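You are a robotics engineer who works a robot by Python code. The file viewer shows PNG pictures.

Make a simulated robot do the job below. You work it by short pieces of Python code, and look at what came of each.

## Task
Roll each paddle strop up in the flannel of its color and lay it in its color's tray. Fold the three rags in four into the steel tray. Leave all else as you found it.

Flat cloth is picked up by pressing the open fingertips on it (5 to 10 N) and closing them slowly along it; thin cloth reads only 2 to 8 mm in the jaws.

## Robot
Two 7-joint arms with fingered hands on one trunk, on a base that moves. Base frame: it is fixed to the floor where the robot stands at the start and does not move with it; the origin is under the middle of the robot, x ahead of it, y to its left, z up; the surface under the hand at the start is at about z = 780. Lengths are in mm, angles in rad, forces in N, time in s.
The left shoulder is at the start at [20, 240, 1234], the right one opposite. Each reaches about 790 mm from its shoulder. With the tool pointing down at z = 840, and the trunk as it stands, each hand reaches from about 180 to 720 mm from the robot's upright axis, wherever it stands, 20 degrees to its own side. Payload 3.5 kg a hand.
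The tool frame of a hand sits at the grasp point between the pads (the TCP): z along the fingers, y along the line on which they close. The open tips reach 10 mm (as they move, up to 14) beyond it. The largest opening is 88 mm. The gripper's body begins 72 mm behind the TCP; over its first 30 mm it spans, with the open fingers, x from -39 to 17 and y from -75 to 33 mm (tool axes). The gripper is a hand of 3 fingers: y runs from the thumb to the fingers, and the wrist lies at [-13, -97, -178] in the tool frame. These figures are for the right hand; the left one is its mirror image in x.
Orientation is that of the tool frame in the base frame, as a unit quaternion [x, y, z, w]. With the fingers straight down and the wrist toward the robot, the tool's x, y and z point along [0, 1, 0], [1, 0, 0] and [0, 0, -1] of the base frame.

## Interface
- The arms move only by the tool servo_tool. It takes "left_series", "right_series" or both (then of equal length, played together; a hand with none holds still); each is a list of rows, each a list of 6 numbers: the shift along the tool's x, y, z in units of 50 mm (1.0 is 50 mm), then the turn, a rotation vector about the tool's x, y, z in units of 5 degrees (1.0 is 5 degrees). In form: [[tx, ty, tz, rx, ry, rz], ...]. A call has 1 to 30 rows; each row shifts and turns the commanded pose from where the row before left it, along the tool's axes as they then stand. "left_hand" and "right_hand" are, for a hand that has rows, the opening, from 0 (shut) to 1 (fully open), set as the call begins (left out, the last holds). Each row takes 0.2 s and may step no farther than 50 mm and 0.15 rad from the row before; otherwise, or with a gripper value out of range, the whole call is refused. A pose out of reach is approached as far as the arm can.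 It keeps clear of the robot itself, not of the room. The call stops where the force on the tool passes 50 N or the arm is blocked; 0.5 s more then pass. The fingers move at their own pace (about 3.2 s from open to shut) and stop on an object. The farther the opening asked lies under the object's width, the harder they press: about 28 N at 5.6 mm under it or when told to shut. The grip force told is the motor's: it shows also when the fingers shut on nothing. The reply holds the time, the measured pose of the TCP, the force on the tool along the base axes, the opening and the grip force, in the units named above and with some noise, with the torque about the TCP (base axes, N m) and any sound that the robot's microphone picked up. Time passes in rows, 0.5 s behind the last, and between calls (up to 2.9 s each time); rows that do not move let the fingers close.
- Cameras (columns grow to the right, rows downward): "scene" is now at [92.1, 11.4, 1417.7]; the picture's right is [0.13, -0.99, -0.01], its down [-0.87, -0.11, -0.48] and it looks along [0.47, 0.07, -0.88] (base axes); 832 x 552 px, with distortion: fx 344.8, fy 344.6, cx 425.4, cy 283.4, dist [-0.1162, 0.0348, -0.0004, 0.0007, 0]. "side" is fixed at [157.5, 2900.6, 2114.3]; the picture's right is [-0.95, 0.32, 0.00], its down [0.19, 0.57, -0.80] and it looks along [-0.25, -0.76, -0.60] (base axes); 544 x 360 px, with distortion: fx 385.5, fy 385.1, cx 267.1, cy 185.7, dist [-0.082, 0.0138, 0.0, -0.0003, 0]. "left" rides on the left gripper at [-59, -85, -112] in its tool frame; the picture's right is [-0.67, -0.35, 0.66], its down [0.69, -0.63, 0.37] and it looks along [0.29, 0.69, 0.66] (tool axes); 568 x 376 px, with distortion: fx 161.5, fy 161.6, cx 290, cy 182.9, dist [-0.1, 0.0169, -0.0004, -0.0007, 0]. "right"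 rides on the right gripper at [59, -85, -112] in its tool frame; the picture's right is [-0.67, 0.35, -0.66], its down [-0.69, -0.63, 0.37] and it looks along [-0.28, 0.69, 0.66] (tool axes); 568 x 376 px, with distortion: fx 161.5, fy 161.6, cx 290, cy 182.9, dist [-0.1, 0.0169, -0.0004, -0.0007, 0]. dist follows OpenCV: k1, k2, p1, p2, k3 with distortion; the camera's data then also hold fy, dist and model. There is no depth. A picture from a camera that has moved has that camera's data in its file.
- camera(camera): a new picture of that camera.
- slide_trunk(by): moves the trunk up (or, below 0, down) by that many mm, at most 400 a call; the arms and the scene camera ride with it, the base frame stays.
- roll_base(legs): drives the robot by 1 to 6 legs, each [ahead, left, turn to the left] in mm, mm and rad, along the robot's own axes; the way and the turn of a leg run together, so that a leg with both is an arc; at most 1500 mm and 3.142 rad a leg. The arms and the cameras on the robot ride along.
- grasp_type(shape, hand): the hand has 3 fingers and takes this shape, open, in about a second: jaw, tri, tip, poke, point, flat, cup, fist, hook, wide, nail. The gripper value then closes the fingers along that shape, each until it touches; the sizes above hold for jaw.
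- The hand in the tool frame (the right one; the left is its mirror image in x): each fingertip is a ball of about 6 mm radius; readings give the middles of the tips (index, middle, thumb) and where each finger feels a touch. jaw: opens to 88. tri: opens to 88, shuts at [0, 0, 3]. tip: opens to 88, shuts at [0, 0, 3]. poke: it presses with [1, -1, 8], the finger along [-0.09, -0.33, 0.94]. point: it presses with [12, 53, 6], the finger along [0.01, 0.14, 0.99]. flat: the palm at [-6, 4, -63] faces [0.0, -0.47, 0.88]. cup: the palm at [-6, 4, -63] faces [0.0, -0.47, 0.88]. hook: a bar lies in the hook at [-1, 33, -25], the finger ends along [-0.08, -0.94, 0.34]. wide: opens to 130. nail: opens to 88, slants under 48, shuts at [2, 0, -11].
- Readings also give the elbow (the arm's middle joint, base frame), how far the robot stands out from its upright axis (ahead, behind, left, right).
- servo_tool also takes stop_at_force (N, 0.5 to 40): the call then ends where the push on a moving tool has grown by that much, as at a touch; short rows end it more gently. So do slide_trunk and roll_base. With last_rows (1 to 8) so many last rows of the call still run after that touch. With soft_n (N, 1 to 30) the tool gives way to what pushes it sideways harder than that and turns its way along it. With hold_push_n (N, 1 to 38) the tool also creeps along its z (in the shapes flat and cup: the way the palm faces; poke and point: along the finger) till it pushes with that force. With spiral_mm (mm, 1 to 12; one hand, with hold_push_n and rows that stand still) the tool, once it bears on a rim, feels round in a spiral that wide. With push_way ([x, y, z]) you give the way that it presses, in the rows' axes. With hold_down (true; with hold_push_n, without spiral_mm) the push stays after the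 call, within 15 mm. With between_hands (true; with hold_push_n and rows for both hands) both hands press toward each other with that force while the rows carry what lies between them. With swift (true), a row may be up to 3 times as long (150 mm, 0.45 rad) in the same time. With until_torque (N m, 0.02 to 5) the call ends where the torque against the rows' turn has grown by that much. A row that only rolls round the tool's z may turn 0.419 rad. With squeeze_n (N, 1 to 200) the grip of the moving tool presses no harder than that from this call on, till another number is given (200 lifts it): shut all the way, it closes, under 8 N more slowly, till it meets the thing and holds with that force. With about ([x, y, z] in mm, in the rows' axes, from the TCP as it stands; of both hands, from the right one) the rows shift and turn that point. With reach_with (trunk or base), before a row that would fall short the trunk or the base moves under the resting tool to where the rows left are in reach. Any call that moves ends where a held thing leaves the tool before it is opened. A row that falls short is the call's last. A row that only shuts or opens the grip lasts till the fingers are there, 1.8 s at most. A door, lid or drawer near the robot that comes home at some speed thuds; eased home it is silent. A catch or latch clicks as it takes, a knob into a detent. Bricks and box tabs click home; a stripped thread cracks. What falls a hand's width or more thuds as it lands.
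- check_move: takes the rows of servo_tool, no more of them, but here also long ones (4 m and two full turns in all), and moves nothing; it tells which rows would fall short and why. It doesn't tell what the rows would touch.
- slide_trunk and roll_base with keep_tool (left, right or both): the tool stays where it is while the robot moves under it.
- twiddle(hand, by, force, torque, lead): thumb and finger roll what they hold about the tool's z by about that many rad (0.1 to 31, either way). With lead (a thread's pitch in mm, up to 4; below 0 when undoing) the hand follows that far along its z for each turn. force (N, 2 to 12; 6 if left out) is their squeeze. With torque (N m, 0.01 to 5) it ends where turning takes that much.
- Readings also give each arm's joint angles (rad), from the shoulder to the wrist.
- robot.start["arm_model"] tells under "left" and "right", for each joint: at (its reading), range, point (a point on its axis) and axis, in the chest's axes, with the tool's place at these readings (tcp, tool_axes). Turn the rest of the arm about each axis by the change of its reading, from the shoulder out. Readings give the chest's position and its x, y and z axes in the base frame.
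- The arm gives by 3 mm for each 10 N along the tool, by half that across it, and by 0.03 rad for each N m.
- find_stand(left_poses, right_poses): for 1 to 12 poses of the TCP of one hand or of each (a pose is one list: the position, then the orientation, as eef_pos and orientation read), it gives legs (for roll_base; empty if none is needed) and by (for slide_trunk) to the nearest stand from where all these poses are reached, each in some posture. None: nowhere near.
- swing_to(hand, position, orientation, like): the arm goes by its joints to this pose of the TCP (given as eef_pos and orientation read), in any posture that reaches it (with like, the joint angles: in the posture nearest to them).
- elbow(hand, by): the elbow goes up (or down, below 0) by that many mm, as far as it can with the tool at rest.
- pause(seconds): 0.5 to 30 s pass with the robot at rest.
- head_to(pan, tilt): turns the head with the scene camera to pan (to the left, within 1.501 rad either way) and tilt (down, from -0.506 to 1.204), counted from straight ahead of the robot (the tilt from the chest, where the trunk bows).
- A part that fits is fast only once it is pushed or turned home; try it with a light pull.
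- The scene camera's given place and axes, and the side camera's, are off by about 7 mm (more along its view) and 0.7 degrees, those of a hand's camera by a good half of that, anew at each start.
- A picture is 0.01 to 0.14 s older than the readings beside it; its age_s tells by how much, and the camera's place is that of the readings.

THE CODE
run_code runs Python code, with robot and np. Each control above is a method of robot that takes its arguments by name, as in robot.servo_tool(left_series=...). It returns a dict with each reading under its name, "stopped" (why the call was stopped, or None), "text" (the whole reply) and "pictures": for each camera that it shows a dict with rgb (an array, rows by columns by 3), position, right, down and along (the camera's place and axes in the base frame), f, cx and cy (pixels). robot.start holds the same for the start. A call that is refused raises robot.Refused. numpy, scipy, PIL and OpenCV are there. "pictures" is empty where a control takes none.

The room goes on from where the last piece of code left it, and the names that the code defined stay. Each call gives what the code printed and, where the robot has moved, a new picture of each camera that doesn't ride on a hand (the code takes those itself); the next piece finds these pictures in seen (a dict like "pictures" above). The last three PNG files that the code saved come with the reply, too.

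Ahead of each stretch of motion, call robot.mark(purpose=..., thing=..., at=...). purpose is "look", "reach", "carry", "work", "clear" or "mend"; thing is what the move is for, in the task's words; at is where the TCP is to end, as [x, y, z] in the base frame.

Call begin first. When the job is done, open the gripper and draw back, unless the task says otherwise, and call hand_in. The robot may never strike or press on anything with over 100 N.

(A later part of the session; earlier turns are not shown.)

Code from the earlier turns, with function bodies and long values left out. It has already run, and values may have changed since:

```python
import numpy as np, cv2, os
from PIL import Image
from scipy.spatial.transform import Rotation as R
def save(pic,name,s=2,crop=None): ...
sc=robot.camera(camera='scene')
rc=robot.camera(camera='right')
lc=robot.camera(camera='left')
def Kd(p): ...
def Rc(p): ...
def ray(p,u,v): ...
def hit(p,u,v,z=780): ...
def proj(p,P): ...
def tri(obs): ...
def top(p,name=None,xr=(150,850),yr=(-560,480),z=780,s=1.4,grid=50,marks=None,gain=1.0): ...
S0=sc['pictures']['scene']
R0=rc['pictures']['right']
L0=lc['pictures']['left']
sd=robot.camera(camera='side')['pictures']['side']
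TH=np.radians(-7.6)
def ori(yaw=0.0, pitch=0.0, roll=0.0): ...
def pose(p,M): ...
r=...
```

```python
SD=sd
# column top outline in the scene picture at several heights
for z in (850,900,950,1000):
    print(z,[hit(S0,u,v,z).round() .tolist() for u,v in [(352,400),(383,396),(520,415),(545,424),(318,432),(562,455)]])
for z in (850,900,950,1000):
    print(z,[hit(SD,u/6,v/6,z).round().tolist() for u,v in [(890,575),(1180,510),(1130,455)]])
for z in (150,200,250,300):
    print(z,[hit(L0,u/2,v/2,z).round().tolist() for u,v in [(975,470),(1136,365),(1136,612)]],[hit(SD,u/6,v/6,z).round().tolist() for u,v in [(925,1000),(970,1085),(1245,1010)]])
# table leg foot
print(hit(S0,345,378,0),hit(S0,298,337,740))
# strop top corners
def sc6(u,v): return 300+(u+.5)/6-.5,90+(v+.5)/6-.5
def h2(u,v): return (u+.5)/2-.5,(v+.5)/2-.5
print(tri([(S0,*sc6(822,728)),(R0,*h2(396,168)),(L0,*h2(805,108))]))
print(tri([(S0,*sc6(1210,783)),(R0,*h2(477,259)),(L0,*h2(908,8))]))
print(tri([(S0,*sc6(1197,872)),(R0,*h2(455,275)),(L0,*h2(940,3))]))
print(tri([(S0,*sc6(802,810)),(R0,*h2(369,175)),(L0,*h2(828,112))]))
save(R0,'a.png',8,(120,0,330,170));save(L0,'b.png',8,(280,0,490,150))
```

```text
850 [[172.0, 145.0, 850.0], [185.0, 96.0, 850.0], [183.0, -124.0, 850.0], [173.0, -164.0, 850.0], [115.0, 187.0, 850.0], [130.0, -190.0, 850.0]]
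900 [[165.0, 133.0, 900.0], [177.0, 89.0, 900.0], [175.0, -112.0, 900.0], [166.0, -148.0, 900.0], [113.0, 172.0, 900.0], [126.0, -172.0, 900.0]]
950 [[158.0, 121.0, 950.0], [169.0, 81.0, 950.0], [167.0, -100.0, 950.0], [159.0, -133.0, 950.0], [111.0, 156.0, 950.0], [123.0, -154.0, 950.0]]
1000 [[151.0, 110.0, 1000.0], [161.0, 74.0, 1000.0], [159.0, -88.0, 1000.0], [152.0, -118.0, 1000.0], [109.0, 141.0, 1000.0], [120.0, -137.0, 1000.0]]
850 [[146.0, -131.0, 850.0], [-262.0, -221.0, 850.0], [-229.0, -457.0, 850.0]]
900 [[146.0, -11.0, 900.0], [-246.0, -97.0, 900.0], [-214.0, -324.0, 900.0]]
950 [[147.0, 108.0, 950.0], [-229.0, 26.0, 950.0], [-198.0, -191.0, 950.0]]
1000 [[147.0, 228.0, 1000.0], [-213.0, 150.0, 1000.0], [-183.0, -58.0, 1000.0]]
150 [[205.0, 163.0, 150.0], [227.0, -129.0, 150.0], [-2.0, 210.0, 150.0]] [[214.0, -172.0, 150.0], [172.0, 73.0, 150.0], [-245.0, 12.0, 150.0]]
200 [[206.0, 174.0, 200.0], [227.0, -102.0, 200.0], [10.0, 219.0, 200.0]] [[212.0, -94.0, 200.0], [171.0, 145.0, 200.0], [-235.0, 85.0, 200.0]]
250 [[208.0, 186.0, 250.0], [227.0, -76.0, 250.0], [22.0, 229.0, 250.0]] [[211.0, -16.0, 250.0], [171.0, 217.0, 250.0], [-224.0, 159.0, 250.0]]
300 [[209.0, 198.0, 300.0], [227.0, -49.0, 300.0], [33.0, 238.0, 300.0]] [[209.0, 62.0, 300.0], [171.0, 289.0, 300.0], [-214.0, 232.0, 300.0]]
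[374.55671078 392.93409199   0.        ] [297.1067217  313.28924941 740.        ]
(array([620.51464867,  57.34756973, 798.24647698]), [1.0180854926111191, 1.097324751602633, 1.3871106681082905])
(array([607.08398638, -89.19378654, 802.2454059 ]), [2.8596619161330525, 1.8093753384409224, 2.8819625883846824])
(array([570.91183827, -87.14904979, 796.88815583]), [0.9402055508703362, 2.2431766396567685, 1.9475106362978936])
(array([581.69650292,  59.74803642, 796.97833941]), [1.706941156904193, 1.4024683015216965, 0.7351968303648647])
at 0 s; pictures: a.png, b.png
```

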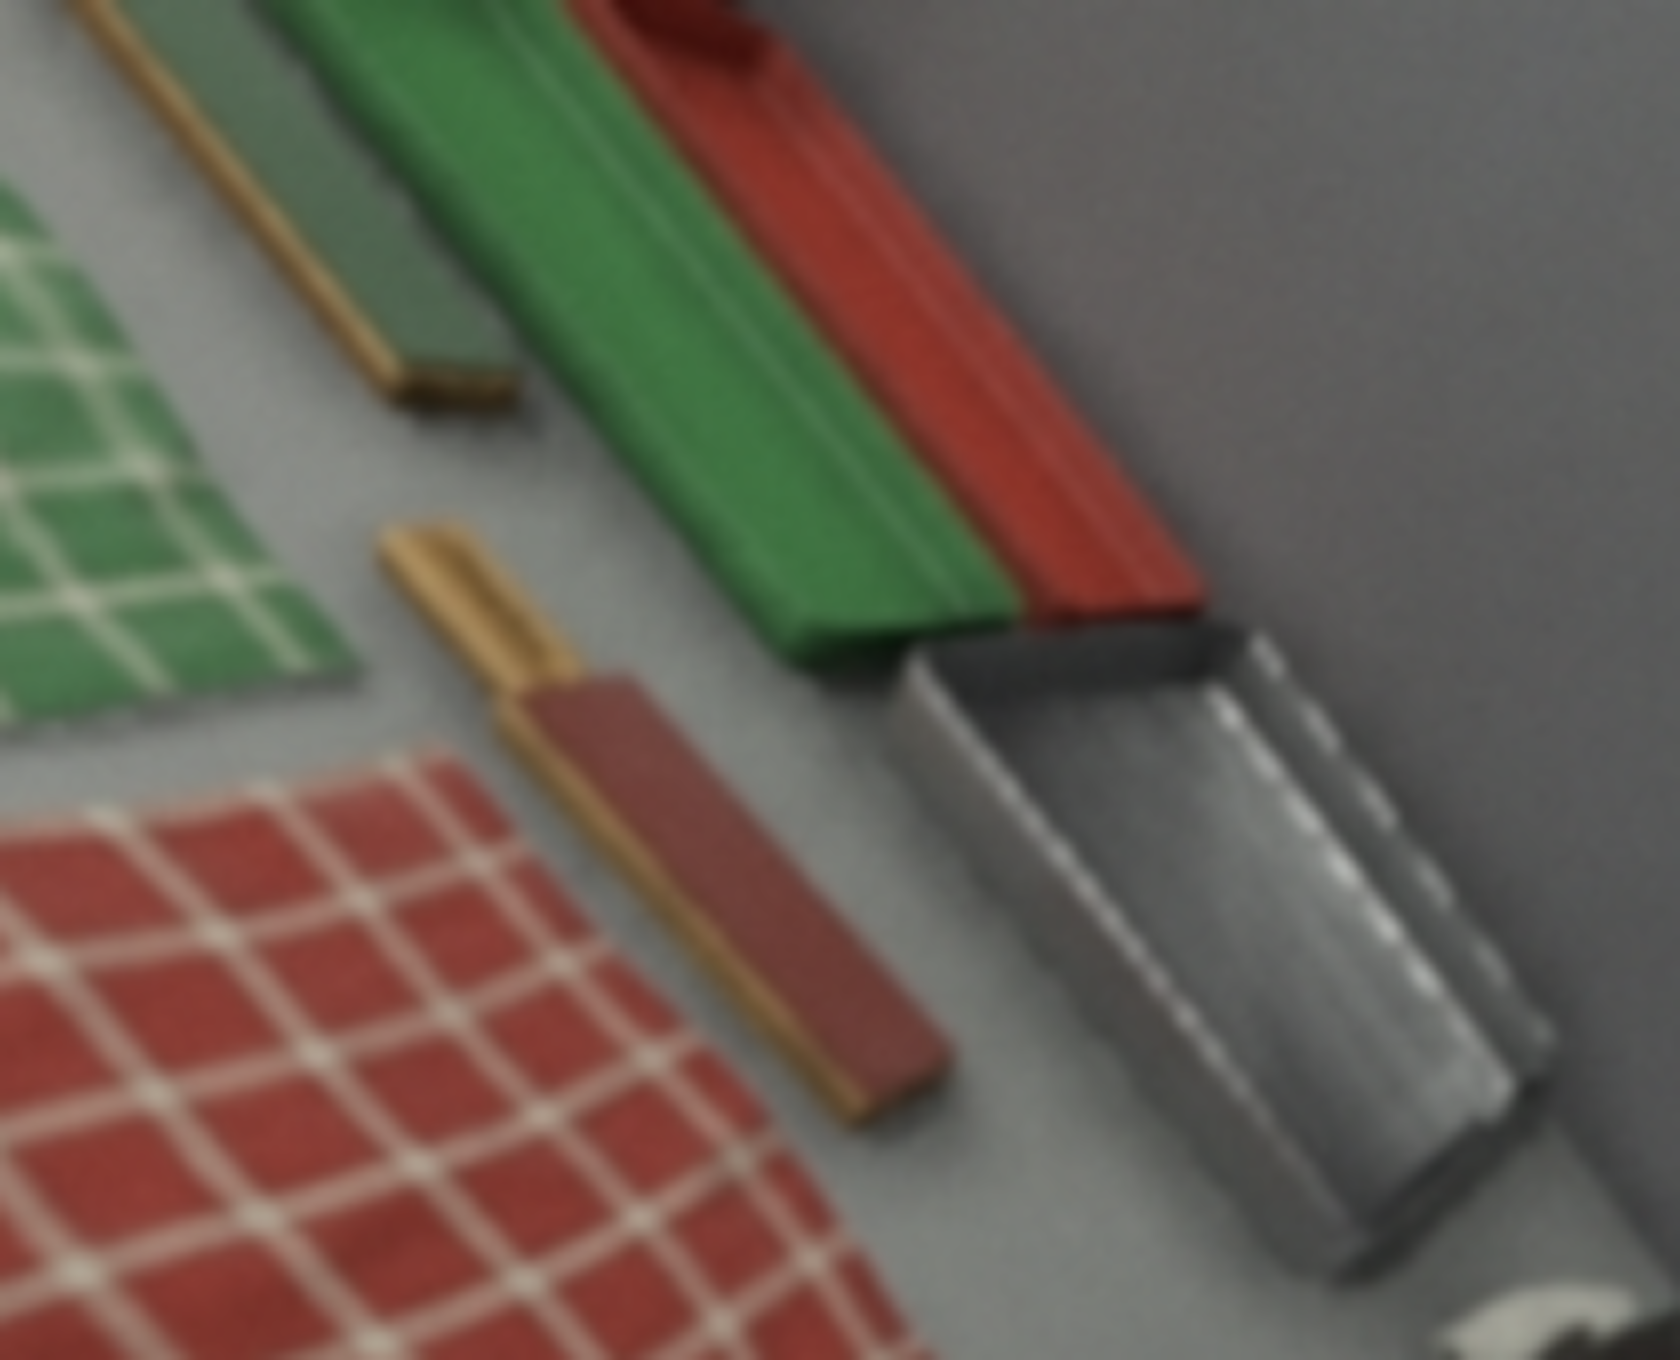

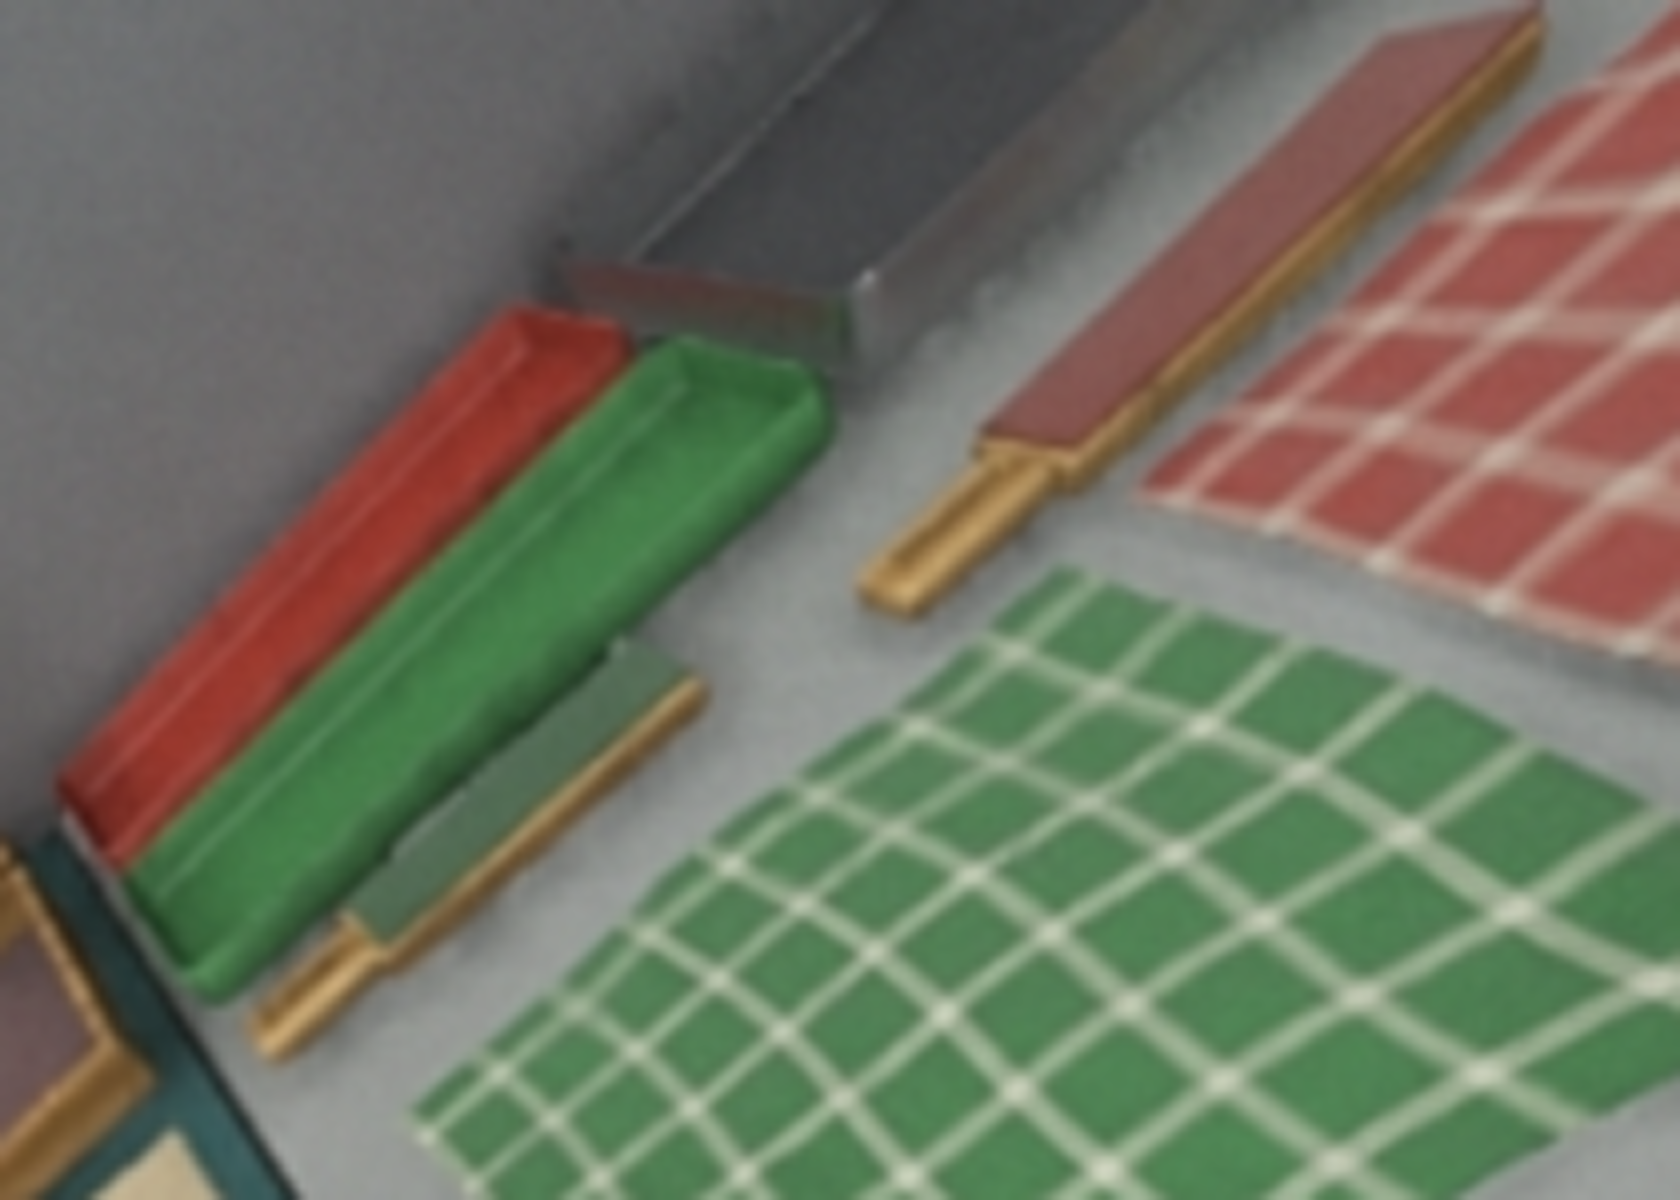

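```python
print(r)
for y in (100,240):
  for pit in (0,20,35,50):
    lo,hi=650,950;by=None
    while hi-lo>12:
        m=(lo+hi)/2
        r=robot.find_stand(left_poses=[pose((m,y,815),ori(0,pit))])
        if r.get('legs')==[]: lo=m;by=r.get('by')
        else: hi=m
    print(y,pit,lo,by)
```

```text
{'stopped': None, 'text': 'legs: []\nby: -200.0', 'legs': [], 'by': -200.0, 'pictures': {}}
100 0 687.5 -300.0
100 20 743.75 -300.0
100 35 781.25 -300.0
100 50 800.0 -300.0
240 0 696.875 -300.0
240 20 762.5 -300.0
240 35 800.0 -300.0
240 50 818.75 -300.0
at 0 s; pictures: scene, side
```

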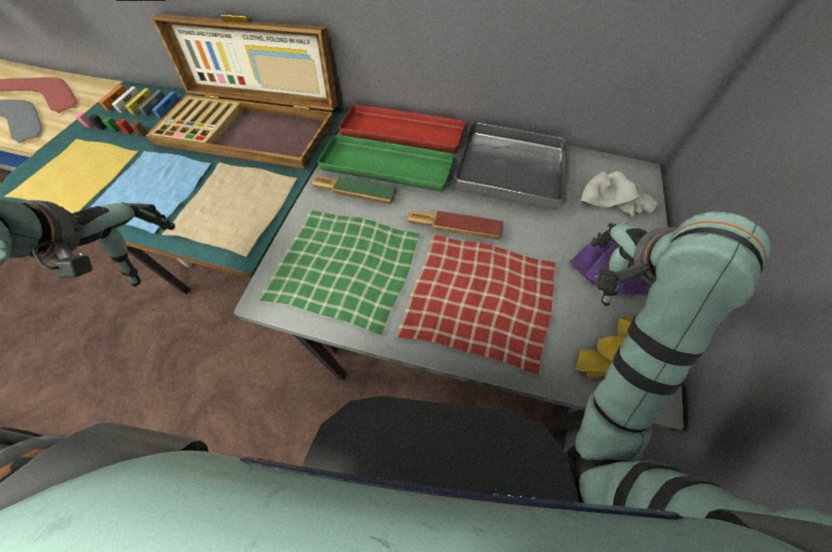

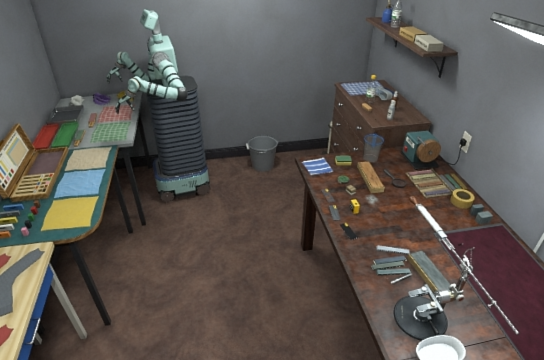

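```python
from scipy.interpolate import PchipInterpolator
from scipy.spatial.transform import Slerp
from scipy.optimize import least_squares
np.set_printoptions(precision=1,suppress=True,linewidth=170)
RT=R.from_euler('z',TH).as_matrix()
def B(u,v,z): return RT@np.array([u,v,z],float)      # table -> base
def T(p): return RT.T@np.asarray(p,float)            # base -> table
def O(yaw=0.,pitch=0.,roll=0.): return RT@ori(yaw,pitch,roll)
def tcam(p):
    q=dict(p)
    for k in ('position','right','down','along'): q[k]=T(p[k])
    return q
cur=dict(robot.start)
def upd(r):
    global cur
    for k,v in r.items():
        if k!='pictures': cur[k]=v
    return r
def P(h): return T(cur[h+'_eef_pos'])
def M(h): return R.from_quat(cur[h+'_orientation']).as_matrix()
def ypr(Mx):
    A=RT.T@Mx@np.array([[0,1,0],[1,0,0],[0,0,-1.]])
    y,r,p=R.from_matrix(A).as_euler('ZXY',degrees=True); return np.array([y,-p,r])
def show(r=None):
    if r is not None and r.get('stopped'): print('STOPPED:',r['stopped'])
    for h in ('left','right'):
        print(h[0].upper(),'p',P(h),'ypr',ypr(M(h)),'F',T(cur[h+'_ft_force']),'w',cur[h+'_grip_width'],'gf',cur[h+'_grip_force'],'elb',T(cur[h+'_elbow']).round(),'q',cur[h+'_joint angles'])
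    b=cur['robot x, y, heading'];print('t',cur['t'],'base',T([b[0],b[1],0])[:2],round(np.degrees(b[2]-TH),1),'trunk',cur['trunk travel left (down, up)'])
def dense(h,wps,start=None):
    # wps: list of (pos in table frame, matrix or None)
    p0,M0=start if start is not None else (P(h),M(h))
    ps=[np.array(p0,float)];Ms=[M0]
    for p,m in wps:
        ps.append(np.array(p,float));Ms.append(Ms[-1] if m is None else m)
    return np.array(ps),R.from_matrix(np.array(Ms))
def plan(L=None,Rr=None,step=35.,ang=0.11,ease=True,hold=0,starts={}):
    D={h:dense(h,w,starts.get(h)) for h,w in (('left',L),('right',Rr)) if w}
    same=len(set(len(d[0]) for d in D.values()))==1
    seg={h:np.maximum(np.maximum(np.linalg.norm(np.diff(ps,axis=0),axis=1)/step,(Rs[:-1].inv()*Rs[1:]).magnitude()/ang),1e-3) for h,(ps,Rs) in D.items()}
    if same:
        m=np.max(list(seg.values()),axis=0);seg={h:m for h in seg}
    n=max(1,int(np.ceil(max(s.sum() for s in seg.values()))))
    if ease and n>1: n+=1
    while True:
        w=np.ones(n)
        if ease and n>2: w[0]=w[-1]=0.5
        s=np.r_[0,np.cumsum(w)]/w.sum();out={};ok=True;tr={}
        for h,(ps,Rs) in D.items():
            k=np.r_[0,np.cumsum(seg[h])];k/=k[-1];s=np.clip(s,0,1)
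            pp=PchipInterpolator(k,ps,axis=0)(s);rr=Slerp(k,Rs)(s);rows=[]
            for i in range(n):
                t=rr[i].inv().apply(RT@(pp[i+1]-pp[i]));a=(rr[i].inv()*rr[i+1]).as_rotvec()
                if np.linalg.norm(t)>49 or np.linalg.norm(a)>0.147: ok=False
                rows.append([float(x) for x in np.r_[t/50,np.degrees(a)/5]])
            out[h+'_series']=rows+[[0.]*6]*hold
        if ok: return out
        n+=1
def chk(L=None,Rr=None,**k):
    o=plan(L,Rr,**k); n=len(list(o.values())[0])
    if n>30: o=plan(L,Rr,**{**k,'step':49,'ang':.147})
    r=robot.check_move(**o);return r['text']
def go(L=None,Rr=None,lh=None,rh=None,step=35.,ang=0.11,ease=True,hold=0,starts={},quiet=False,**kw):
    o=plan(L,Rr,step,ang,ease,hold,starts);n=len(list(o.values())[0])
    if lh is not None: kw['left_hand']=float(lh)
    if rh is not None: kw['right_hand']=float(rh)
    for i in range(0,n,30):
        r=upd(robot.servo_tool(**{k:v[i:i+30] for k,v in o.items()},**kw))
        if r['stopped']: break
    if not quiet: show(r)
    return r
def mark(pu,th,p): robot.mark(purpose=pu,thing=th,at=[float(x) for x in B(*p)])
def cam(c): return tcam(robot.camera(camera=c)['pictures'][c])
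# arm model
AM=robot.start['arm_model']
def fk(h,q):
    m=AM[h];Rm=np.eye(3);t=np.zeros(3);pts=[]
    for i in range(7):
        p=np.array(m['point'][i]);a=np.array(m['axis'][i]);a=a/np.linalg.norm(a)
        pts.append(Rm@p+t)
        Ri=R.from_rotvec(a*(q[i]-m['at'][i])).as_matrix()
        t=t+Rm@(p-Ri@p);Rm=Rm@Ri
    return Rm@np.array(m['tcp'])+t,Rm@np.array(m['tool_axes']).T,np.array(pts)
CH0=np.array(robot.start['chest axes']).T
def chest_at(u,v,hd,dz=0):
    Rz=R.from_euler('z',hd,degrees=True).as_matrix()
    return np.array([u,v,0])+Rz@np.array([-13.5,3,1233.2+dz]),Rz@CH0
def chest_now(): return T(cur['chest position']),RT.T@np.array(cur['chest axes']).T
def ik(h,p,Mx,ch=None,q0=None,wq=1.0):
    c,A=ch or chest_now();q0=np.array(q0 if q0 is not None else cur[h+'_joint angles'],float)
    rg=np.array(AM[h]['range']);Mt=RT.T@Mx
    def f(q):
        t,Rm,_=fk(h,q)
        return np.r_[c+A@t-p,200*R.from_matrix((A@Rm).T@Mt).as_rotvec(),wq*(q-q0)]
    s=least_squares(f,np.clip(q0,rg[:,0]+.06,rg[:,1]-.06),bounds=(rg[:,0]+.05,rg[:,1]-.05))
    pts=fk(h,s.x)[2]@A.T+c
    return np.linalg.norm(s.fun[:6]),s.x,pts
show()
St=tcam(S0);Rt=tcam(R0);Lt=tcam(L0)
top(St,'a.png',xr=(530,760),yr=(-100,500),z=797,s=2.6,grid=20)
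top(St,'b.png',xr=(650,1000),yr=(-200,520),z=804,s=2.2,grid=20)
top(Lt,'c.png',xr=(530,1000),yr=(-100,500),z=797,s=2.4,grid=20)
```

```text
L p [ 251.2  492.6 1020.8] ypr [ 7.4  0.  -0.2] F [0. 0. 0.] w 87.4 gf 0.0 elb [-118.  493. 1104.] q [-0.408, 1.025, 0.623, 2.264, 1.59, -1.567, 0.689]
R p [ 406.5 -159.7  984.1] ypr [ 7.8  0.2 -0. ] F [0. 0. 0.] w 87.7 gf 0.0 elb [ 129. -186.  941.] q [0.22, -0.122, 0.065, 2.421, 0.836, -2.459, 0.852]
t 0.0 base [ 2.2 -1.2] 7.6 trunk [-309.0, 146.0]
at 0 s; pictures: a.png, b.png, c.png
```

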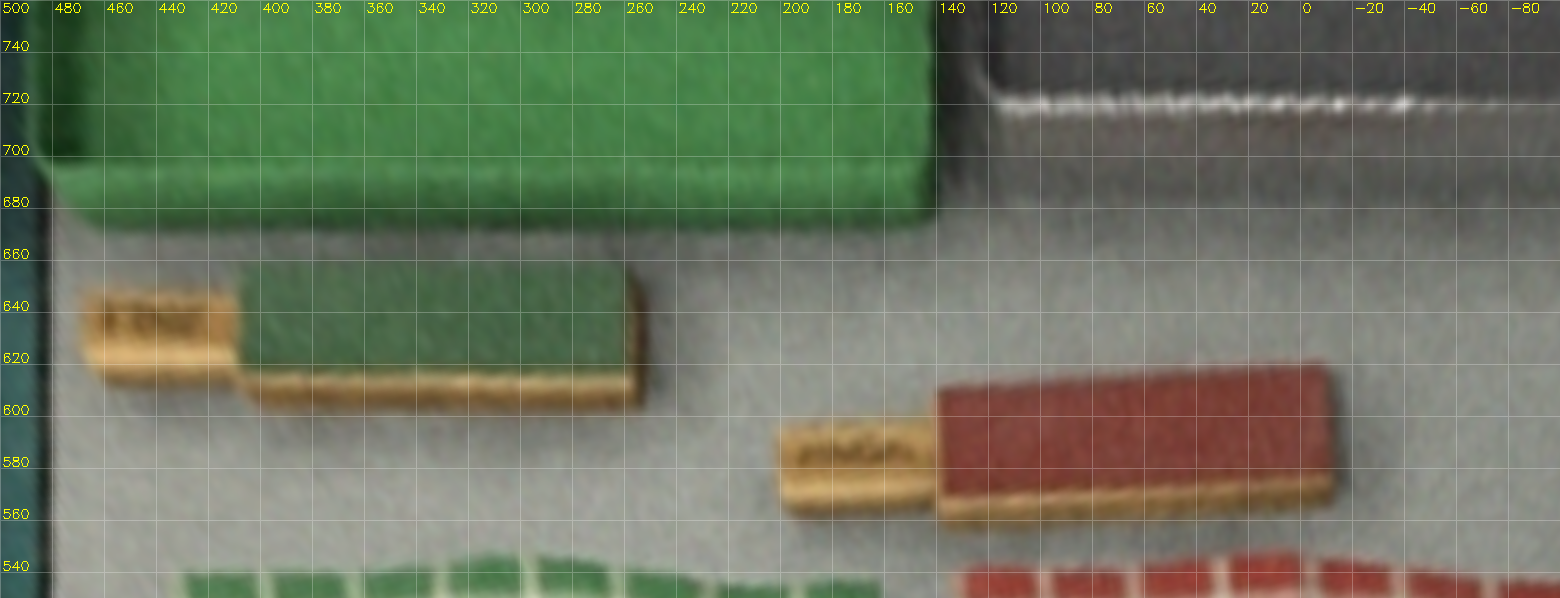

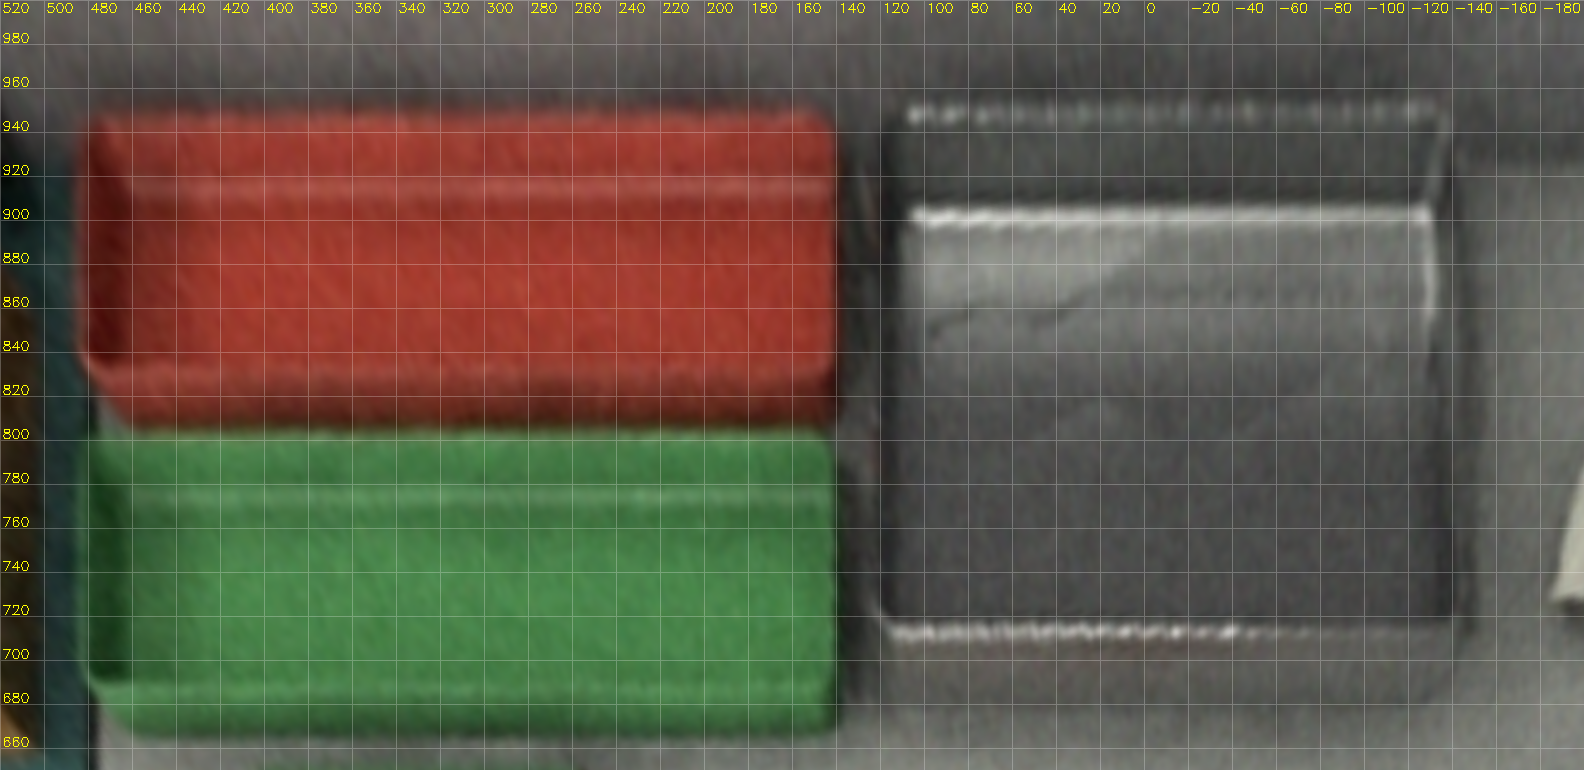

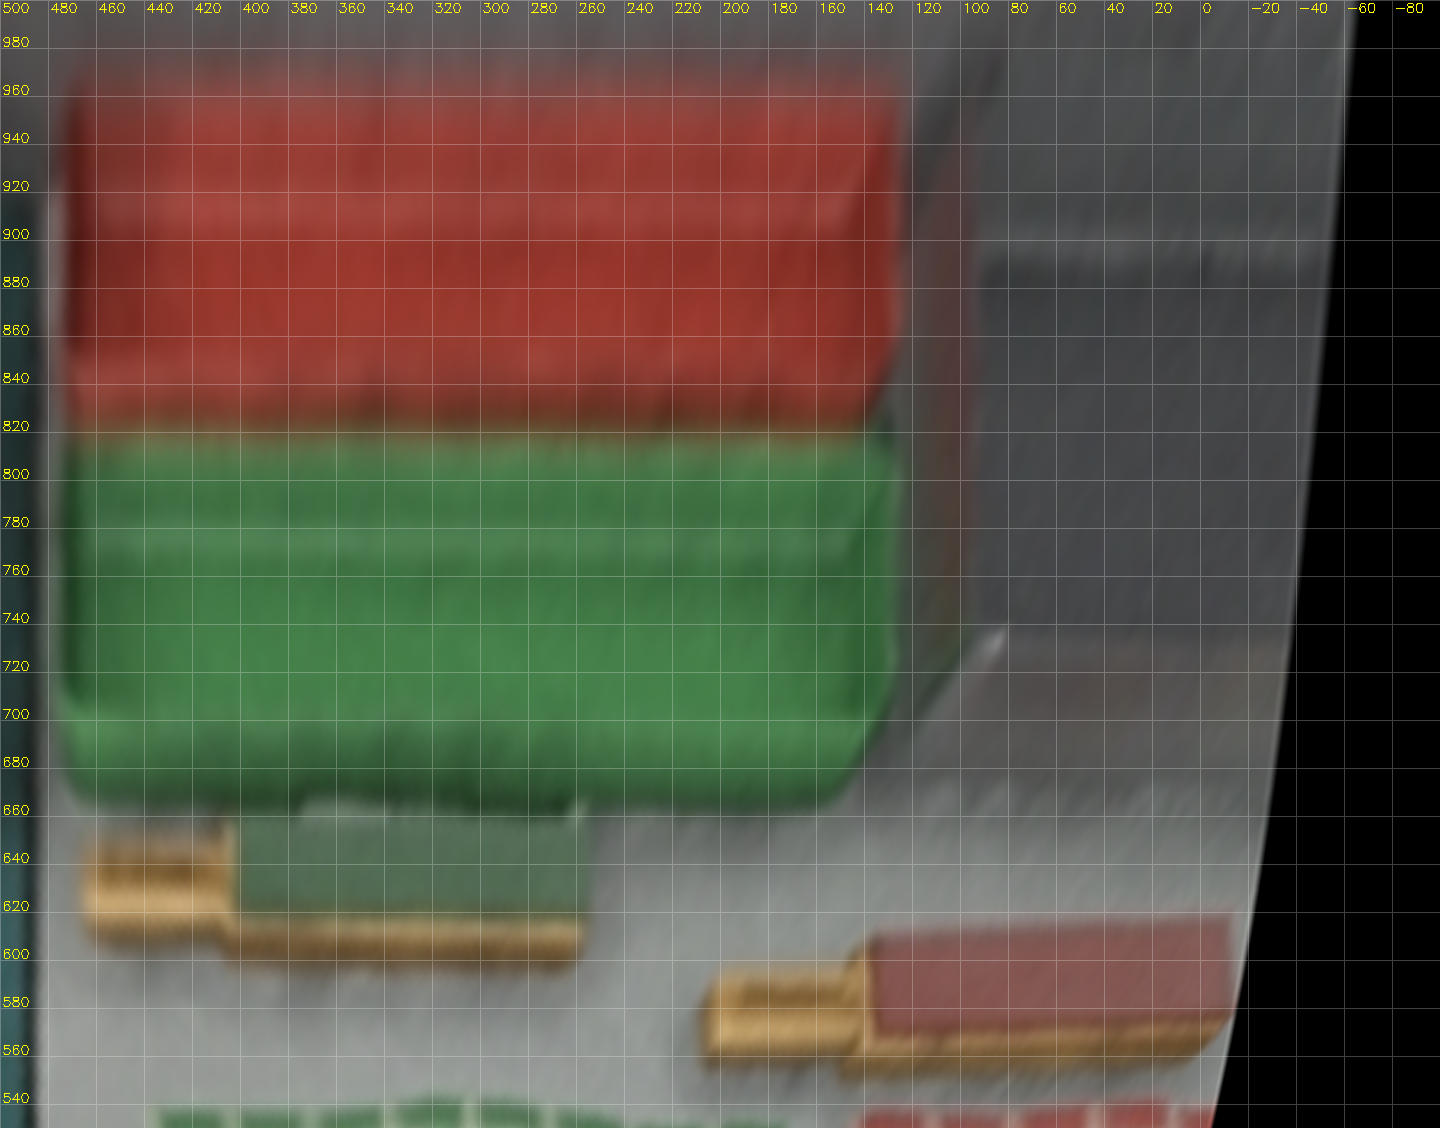

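```python
def test(ch,items):
    for nm,h,p,o in items:
        e,q,pts=ik(h,np.array(p,float),O(*o),ch,wq=0.5)
        print('  %-10s %-5s err %5.1f'%(nm,h,e),'q',np.round(q,2).tolist(),'elb',pts[3].round(),'wr',pts[5].round())
items=[('gstrop','left',(638,350,795),(0,0)),('gstrop','left',(638,350,795),(0,12)),('rstrop','left',(592,80,795),(0,0)),('rstrop','right',(592,80,795),(0,0)),
('gfar','left',(535,395,790),(0,0)),('gfar','right',(535,215,790),(0,0)),('gnear','left',(310,395,790),(0,0)),('gnear','right',(310,215,790),(0,0)),
('rfar','left',(535,88,790),(0,0)),('rfar','right',(535,-92,790),(0,0)),('rnear','left',(310,88,790),(0,0)),('rnear','right',(310,-92,790),(0,0)),
('gtray','left',(745,312,805),(0,20)),('rtray','left',(885,312,805),(0,30))]
for st in [(50,155,0,0),(50,155,0,-80),(50,155,0,-140)]:
    print(st);test(chest_at(*st),items)
for st in [(40,155,-30,-140),(40,155,-30,-220),(40,120,-45,-140),(40,120,-45,-200),(40,155,-60,-140)]:
    print(st);test(chest_at(*st),items[-2:])
```

```text
(50, 155, 0, 0)
  gstrop     left  err   0.0 q [0.6, 0.23, -0.26, 1.14, 0.46, -1.15, 0.68] elb [265. 438. 994.] wr [541. 363. 973.]
  gstrop     left  err   0.0 q [0.47, 0.19, -0.22, 1.25, 0.22, -0.91, 0.65] elb [229. 435. 971.] wr [506. 363. 949.]
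  rstrop     left  err   0.0 q [0.86, -0.23, -0.56, 0.72, 0.11, -1.18, 1.27] elb [ 287.  280. 1038.] wr [495.  93. 973.]
  rstrop     right err   0.0 q [0.52, 0.0, -0.34, 1.26, 0.22, -1.29, 0.9] elb [237. -59. 973.] wr [495.  67. 973.]
  gfar       left  err   0.0 q [0.23, 0.33, -0.23, 1.63, 0.52, -1.29, 0.7] elb [161. 484. 954.] wr [438. 408. 968.]
  gfar       right err   0.0 q [0.56, -0.19, -0.59, 1.14, 0.06, -1.38, 1.25] elb [230.   5. 983.] wr [438. 202. 968.]
  gnear      left  err   0.0 q [-0.48, 0.33, -0.26, 2.25, 0.32, -1.2, 0.66] elb [-64. 482. 976.] wr [213. 408. 968.]
  gnear      right err   0.0 q [0.03, -0.03, -1.09, 1.79, -0.05, -1.78, 1.6] elb [ 82. -51. 931.] wr [213. 202. 968.]
  rfar       left  err   0.0 q [0.6, -0.19, -0.63, 1.1, 0.09, -1.38, 1.31] elb [238. 306. 989.] wr [438. 101. 968.]
  rfar       right err   0.0 q [0.21, 0.17, -0.04, 1.62, 0.48, -1.32, 0.49] elb [ 153. -130.  942.] wr [ 438. -105.  968.]
  rnear      left  err   0.0 q [-0.03, -0.09, -1.05, 1.75, -0.14, -1.72, 1.51] elb [ 64. 344. 934.] wr [213. 101. 968.]
  rnear      right err   0.0 q [-0.52, 0.18, -0.15, 2.25, 0.39, -1.2, 0.43] elb [ -73. -127.  970.] wr [ 213. -105.  968.]
  gtray      left  err   0.0 q [0.97, 0.09, -0.24, 0.35, -0.24, -0.33, 0.87] elb [ 340.  369. 1067.] wr [593. 325. 939.]
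  rtray      left  err 114.6 q [1.17, 0.18, -1.54, 0.2, -0.35, -0.26, 2.29] elb [ 359.  365. 1099.] wr [610. 338. 962.]
(50, 155, 0, -80)
  gstrop     left  err   0.0 q [0.62, 0.29, -0.25, 1.38, 0.62, -1.46, 0.8] elb [273. 453. 923.] wr [541. 363. 973.]
  gstrop     left  err   0.0 q [0.5, 0.27, -0.24, 1.5, 0.39, -1.22, 0.75] elb [239. 455. 900.] wr [506. 363. 949.]
  rstrop     left  err   0.0 q [0.85, -0.19, -0.53, 1.05, 0.28, -1.53, 1.28] elb [290. 293. 954.] wr [495.  93. 973.]
  rstrop     right err   0.0 q [0.56, -0.02, -0.27, 1.48, 0.35, -1.61, 0.92] elb [245. -53. 899.] wr [495.  67. 973.]
  gfar       left  err   0.0 q [0.29, 0.4, -0.2, 1.84, 0.71, -1.61, 0.86] elb [179. 502. 886.] wr [438. 408. 968.]
  gfar       right err   0.0 q [0.58, -0.21, -0.53, 1.38, 0.19, -1.68, 1.24] elb [233.  11. 907.] wr [438. 202. 968.]
  gnear      left  err  12.2 q [-0.47, -0.15, -0.0, 2.46, 0.52, -1.58, 0.23] elb [-48. 345. 879.] wr [221. 409. 958.]
  gnear      right err   0.0 q [0.04, -0.1, -1.07, 2.0, 0.08, -2.09, 1.58] elb [ 83. -28. 855.] wr [213. 202. 968.]
  rfar       left  err   0.0 q [0.63, -0.18, -0.6, 1.35, 0.26, -1.7, 1.33] elb [247. 308. 913.] wr [438. 101. 968.]
  rfar       right err   0.0 q [0.26, 0.14, 0.04, 1.84, 0.6, -1.66, 0.57] elb [ 170. -122.  866.] wr [ 438. -105.  968.]
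  rnear      left  err   0.0 q [-0.01, -0.16, -1.06, 1.96, 0.0, -2.03, 1.51] elb [ 71. 325. 858.] wr [213. 101. 968.]
  rnear      right err  11.6 q [-0.47, -0.04, 0.0, 2.46, 0.57, -1.58, 0.33] elb [-52. -67. 877.] wr [ 220. -108.  959.]
  gtray      left  err   0.0 q [0.83, 0.16, -0.23, 0.91, 0.13, -0.78, 0.71] elb [317. 402. 957.] wr [593. 325. 939.]
  rtray      left  err  79.9 q [1.26, 0.2, -1.53, 0.2, -0.04, -0.23, 1.98] elb [ 372.  363. 1046.] wr [635. 335. 934.]
(50, 155, 0, -140)
  gstrop     left  err   0.0 q [0.68, 0.33, -0.22, 1.49, 0.75, -1.68, 0.89] elb [288. 461. 878.] wr [541. 363. 973.]
  gstrop     left  err   0.0 q [0.56, 0.32, -0.23, 1.62, 0.53, -1.44, 0.83] elb [255. 465. 853.] wr [506. 363. 949.]
  rstrop     left  err   0.0 q [0.9, -0.18, -0.49, 1.18, 0.4, -1.74, 1.32] elb [300. 293. 905.] wr [495.  93. 973.]
  rstrop     right err   0.0 q [0.62, -0.05, -0.21, 1.6, 0.44, -1.84, 0.96] elb [259. -42. 850.] wr [495.  67. 973.]
  gfar       left  err   0.0 q [0.37, 0.45, -0.18, 1.95, 0.88, -1.85, 1.0] elb [203. 514. 841.] wr [438. 408. 968.]
  gfar       right err   0.0 q [0.63, -0.25, -0.47, 1.5, 0.28, -1.9, 1.25] elb [242.  24. 858.] wr [438. 202. 968.]
  gnear      left  err  55.5 q [-0.19, 0.17, -0.0, 2.46, 0.91, -2.06, 0.79] elb [ 26. 448. 798.] wr [272. 426. 945.]
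  gnear      right err   0.0 q [0.05, -0.21, -1.06, 2.11, 0.16, -2.33, 1.57] elb [ 85.   5. 803.] wr [213. 202. 968.]
  rfar       left  err   0.0 q [0.7, -0.19, -0.55, 1.47, 0.38, -1.93, 1.38] elb [260. 301. 865.] wr [438. 101. 968.]
  rfar       right err   0.0 q [0.35, 0.11, 0.11, 1.95, 0.72, -1.94, 0.66] elb [ 196. -111.  814.] wr [ 438. -105.  968.]
  rnear      left  err   0.0 q [0.02, -0.25, -1.06, 2.07, 0.1, -2.28, 1.52] elb [ 78. 296. 807.] wr [213. 101. 968.]
  rnear      right err  54.1 q [-0.21, 0.34, 0.0, 2.46, 0.99, -1.95, 0.86] elb [  19. -185.  812.] wr [ 268. -130.  945.]
  gtray      left  err   0.0 q [0.85, 0.21, -0.24, 1.09, 0.28, -1.01, 0.74] elb [323. 415. 904.] wr [593. 325. 939.]
  rtray      left  err  58.9 q [1.34, 0.22, -1.51, 0.2, 0.32, -0.22, 1.61] elb [ 381.  362. 1010.] wr [652. 332. 920.]
(40, 155, -30, -140)
  gtray      left  err   0.0 q [0.26, 0.63, 0.13, 1.68, 0.45, -1.26, 0.96] elb [350. 457. 862.] wr [593. 325. 939.]
  rtray      left  err   0.0 q [0.65, 0.62, 0.13, 0.92, 0.16, -0.63, 0.68] elb [431. 386. 914.] wr [712. 325. 911.]
(40, 155, -30, -220)
  gtray      left  err   0.0 q [0.34, 0.75, 0.15, 1.79, 0.66, -1.52, 1.04] elb [380. 470. 812.] wr [593. 325. 939.]
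  rtray      left  err   0.0 q [0.68, 0.72, 0.09, 1.11, 0.35, -0.89, 0.73] elb [442. 405. 855.] wr [712. 325. 911.]
(40, 120, -45, -140)
  gtray      left  err   0.0 q [-0.18, 0.68, 0.53, 1.85, 0.58, -1.2, 0.9] elb [341. 443. 869.] wr [593. 325. 939.]
  rtray      left  err   0.0 q [0.19, 0.78, 0.46, 1.2, 0.37, -0.69, 0.64] elb [431. 380. 893.] wr [712. 325. 911.]
(40, 120, -45, -200)
  gtray      left  err   0.0 q [-0.18, 0.79, 0.59, 1.93, 0.74, -1.38, 0.99] elb [362. 459. 834.] wr [593. 325. 939.]
  rtray      left  err   0.0 q [0.17, 0.89, 0.45, 1.32, 0.5, -0.87, 0.73] elb [440. 401. 856.] wr [712. 325. 911.]
(40, 155, -60, -140)
  gtray      left  err   0.0 q [-0.42, 0.52, 0.82, 1.96, 0.59, -1.21, 0.89] elb [341. 441. 866.] wr [593. 325. 939.]
  rtray      left  err   0.0 q [-0.15, 0.74, 0.77, 1.37, 0.4, -0.75, 0.7] elb [434. 391. 884.] wr [712. 325. 911.]
at 0 s; pictures: none, as the robot has not moved
```

```python
def base_now():
    b=cur['robot x, y, heading'];p=T([b[0],b[1],0]);return p[0],p[1],np.degrees(b[2]-TH)
def leg_to(u,v,hd):
    u0,v0,h0=base_now();dth=np.radians(hd-h0);a=np.radians(h0)+dth/2
    d=np.array([u-u0,v-v0]);l=np.array([np.cos(a)*d[0]+np.sin(a)*d[1],-np.sin(a)*d[0]+np.cos(a)*d[1]])/np.sinc(dth/2/np.pi)
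    return [float(l[0]),float(l[1]),float(dth)]
mark('reach','green paddle strop',(330,610,1020))
r=upd(robot.roll_base(legs=[leg_to(40,155,0)]));show(r)
S=cam('scene')
top(S,'a.png',xr=(230,760),yr=(-200,520),z=781,s=2,grid=20)
top(S,'b.png',xr=(530,760),yr=(-100,500),z=797,s=2.6,grid=20);
```

```text
L p [ 352.5  607.9 1020.9] ypr [-0.1 -0.2 -0.2] F [-0.6  0.6  0.2] w 87.7 gf 0.2 elb [ -13.  656. 1105.] q [-0.408, 1.026, 0.625, 2.264, 1.593, -1.567, 0.693]
R p [420.  -59.4 984.1] ypr [ 0.1  0.1 -0.1] F [ 0.1 -1.9  0.6] w 87.7 gf 0.1 elb [141. -49. 941.] q [0.22, -0.122, 0.065, 2.421, 0.838, -2.461, 0.85]
t 2.0 base [ 38.8 154.7] -0.0 trunk [-309.0, 146.0]
at 2 s; pictures: scene, side, a.png, b.png
```

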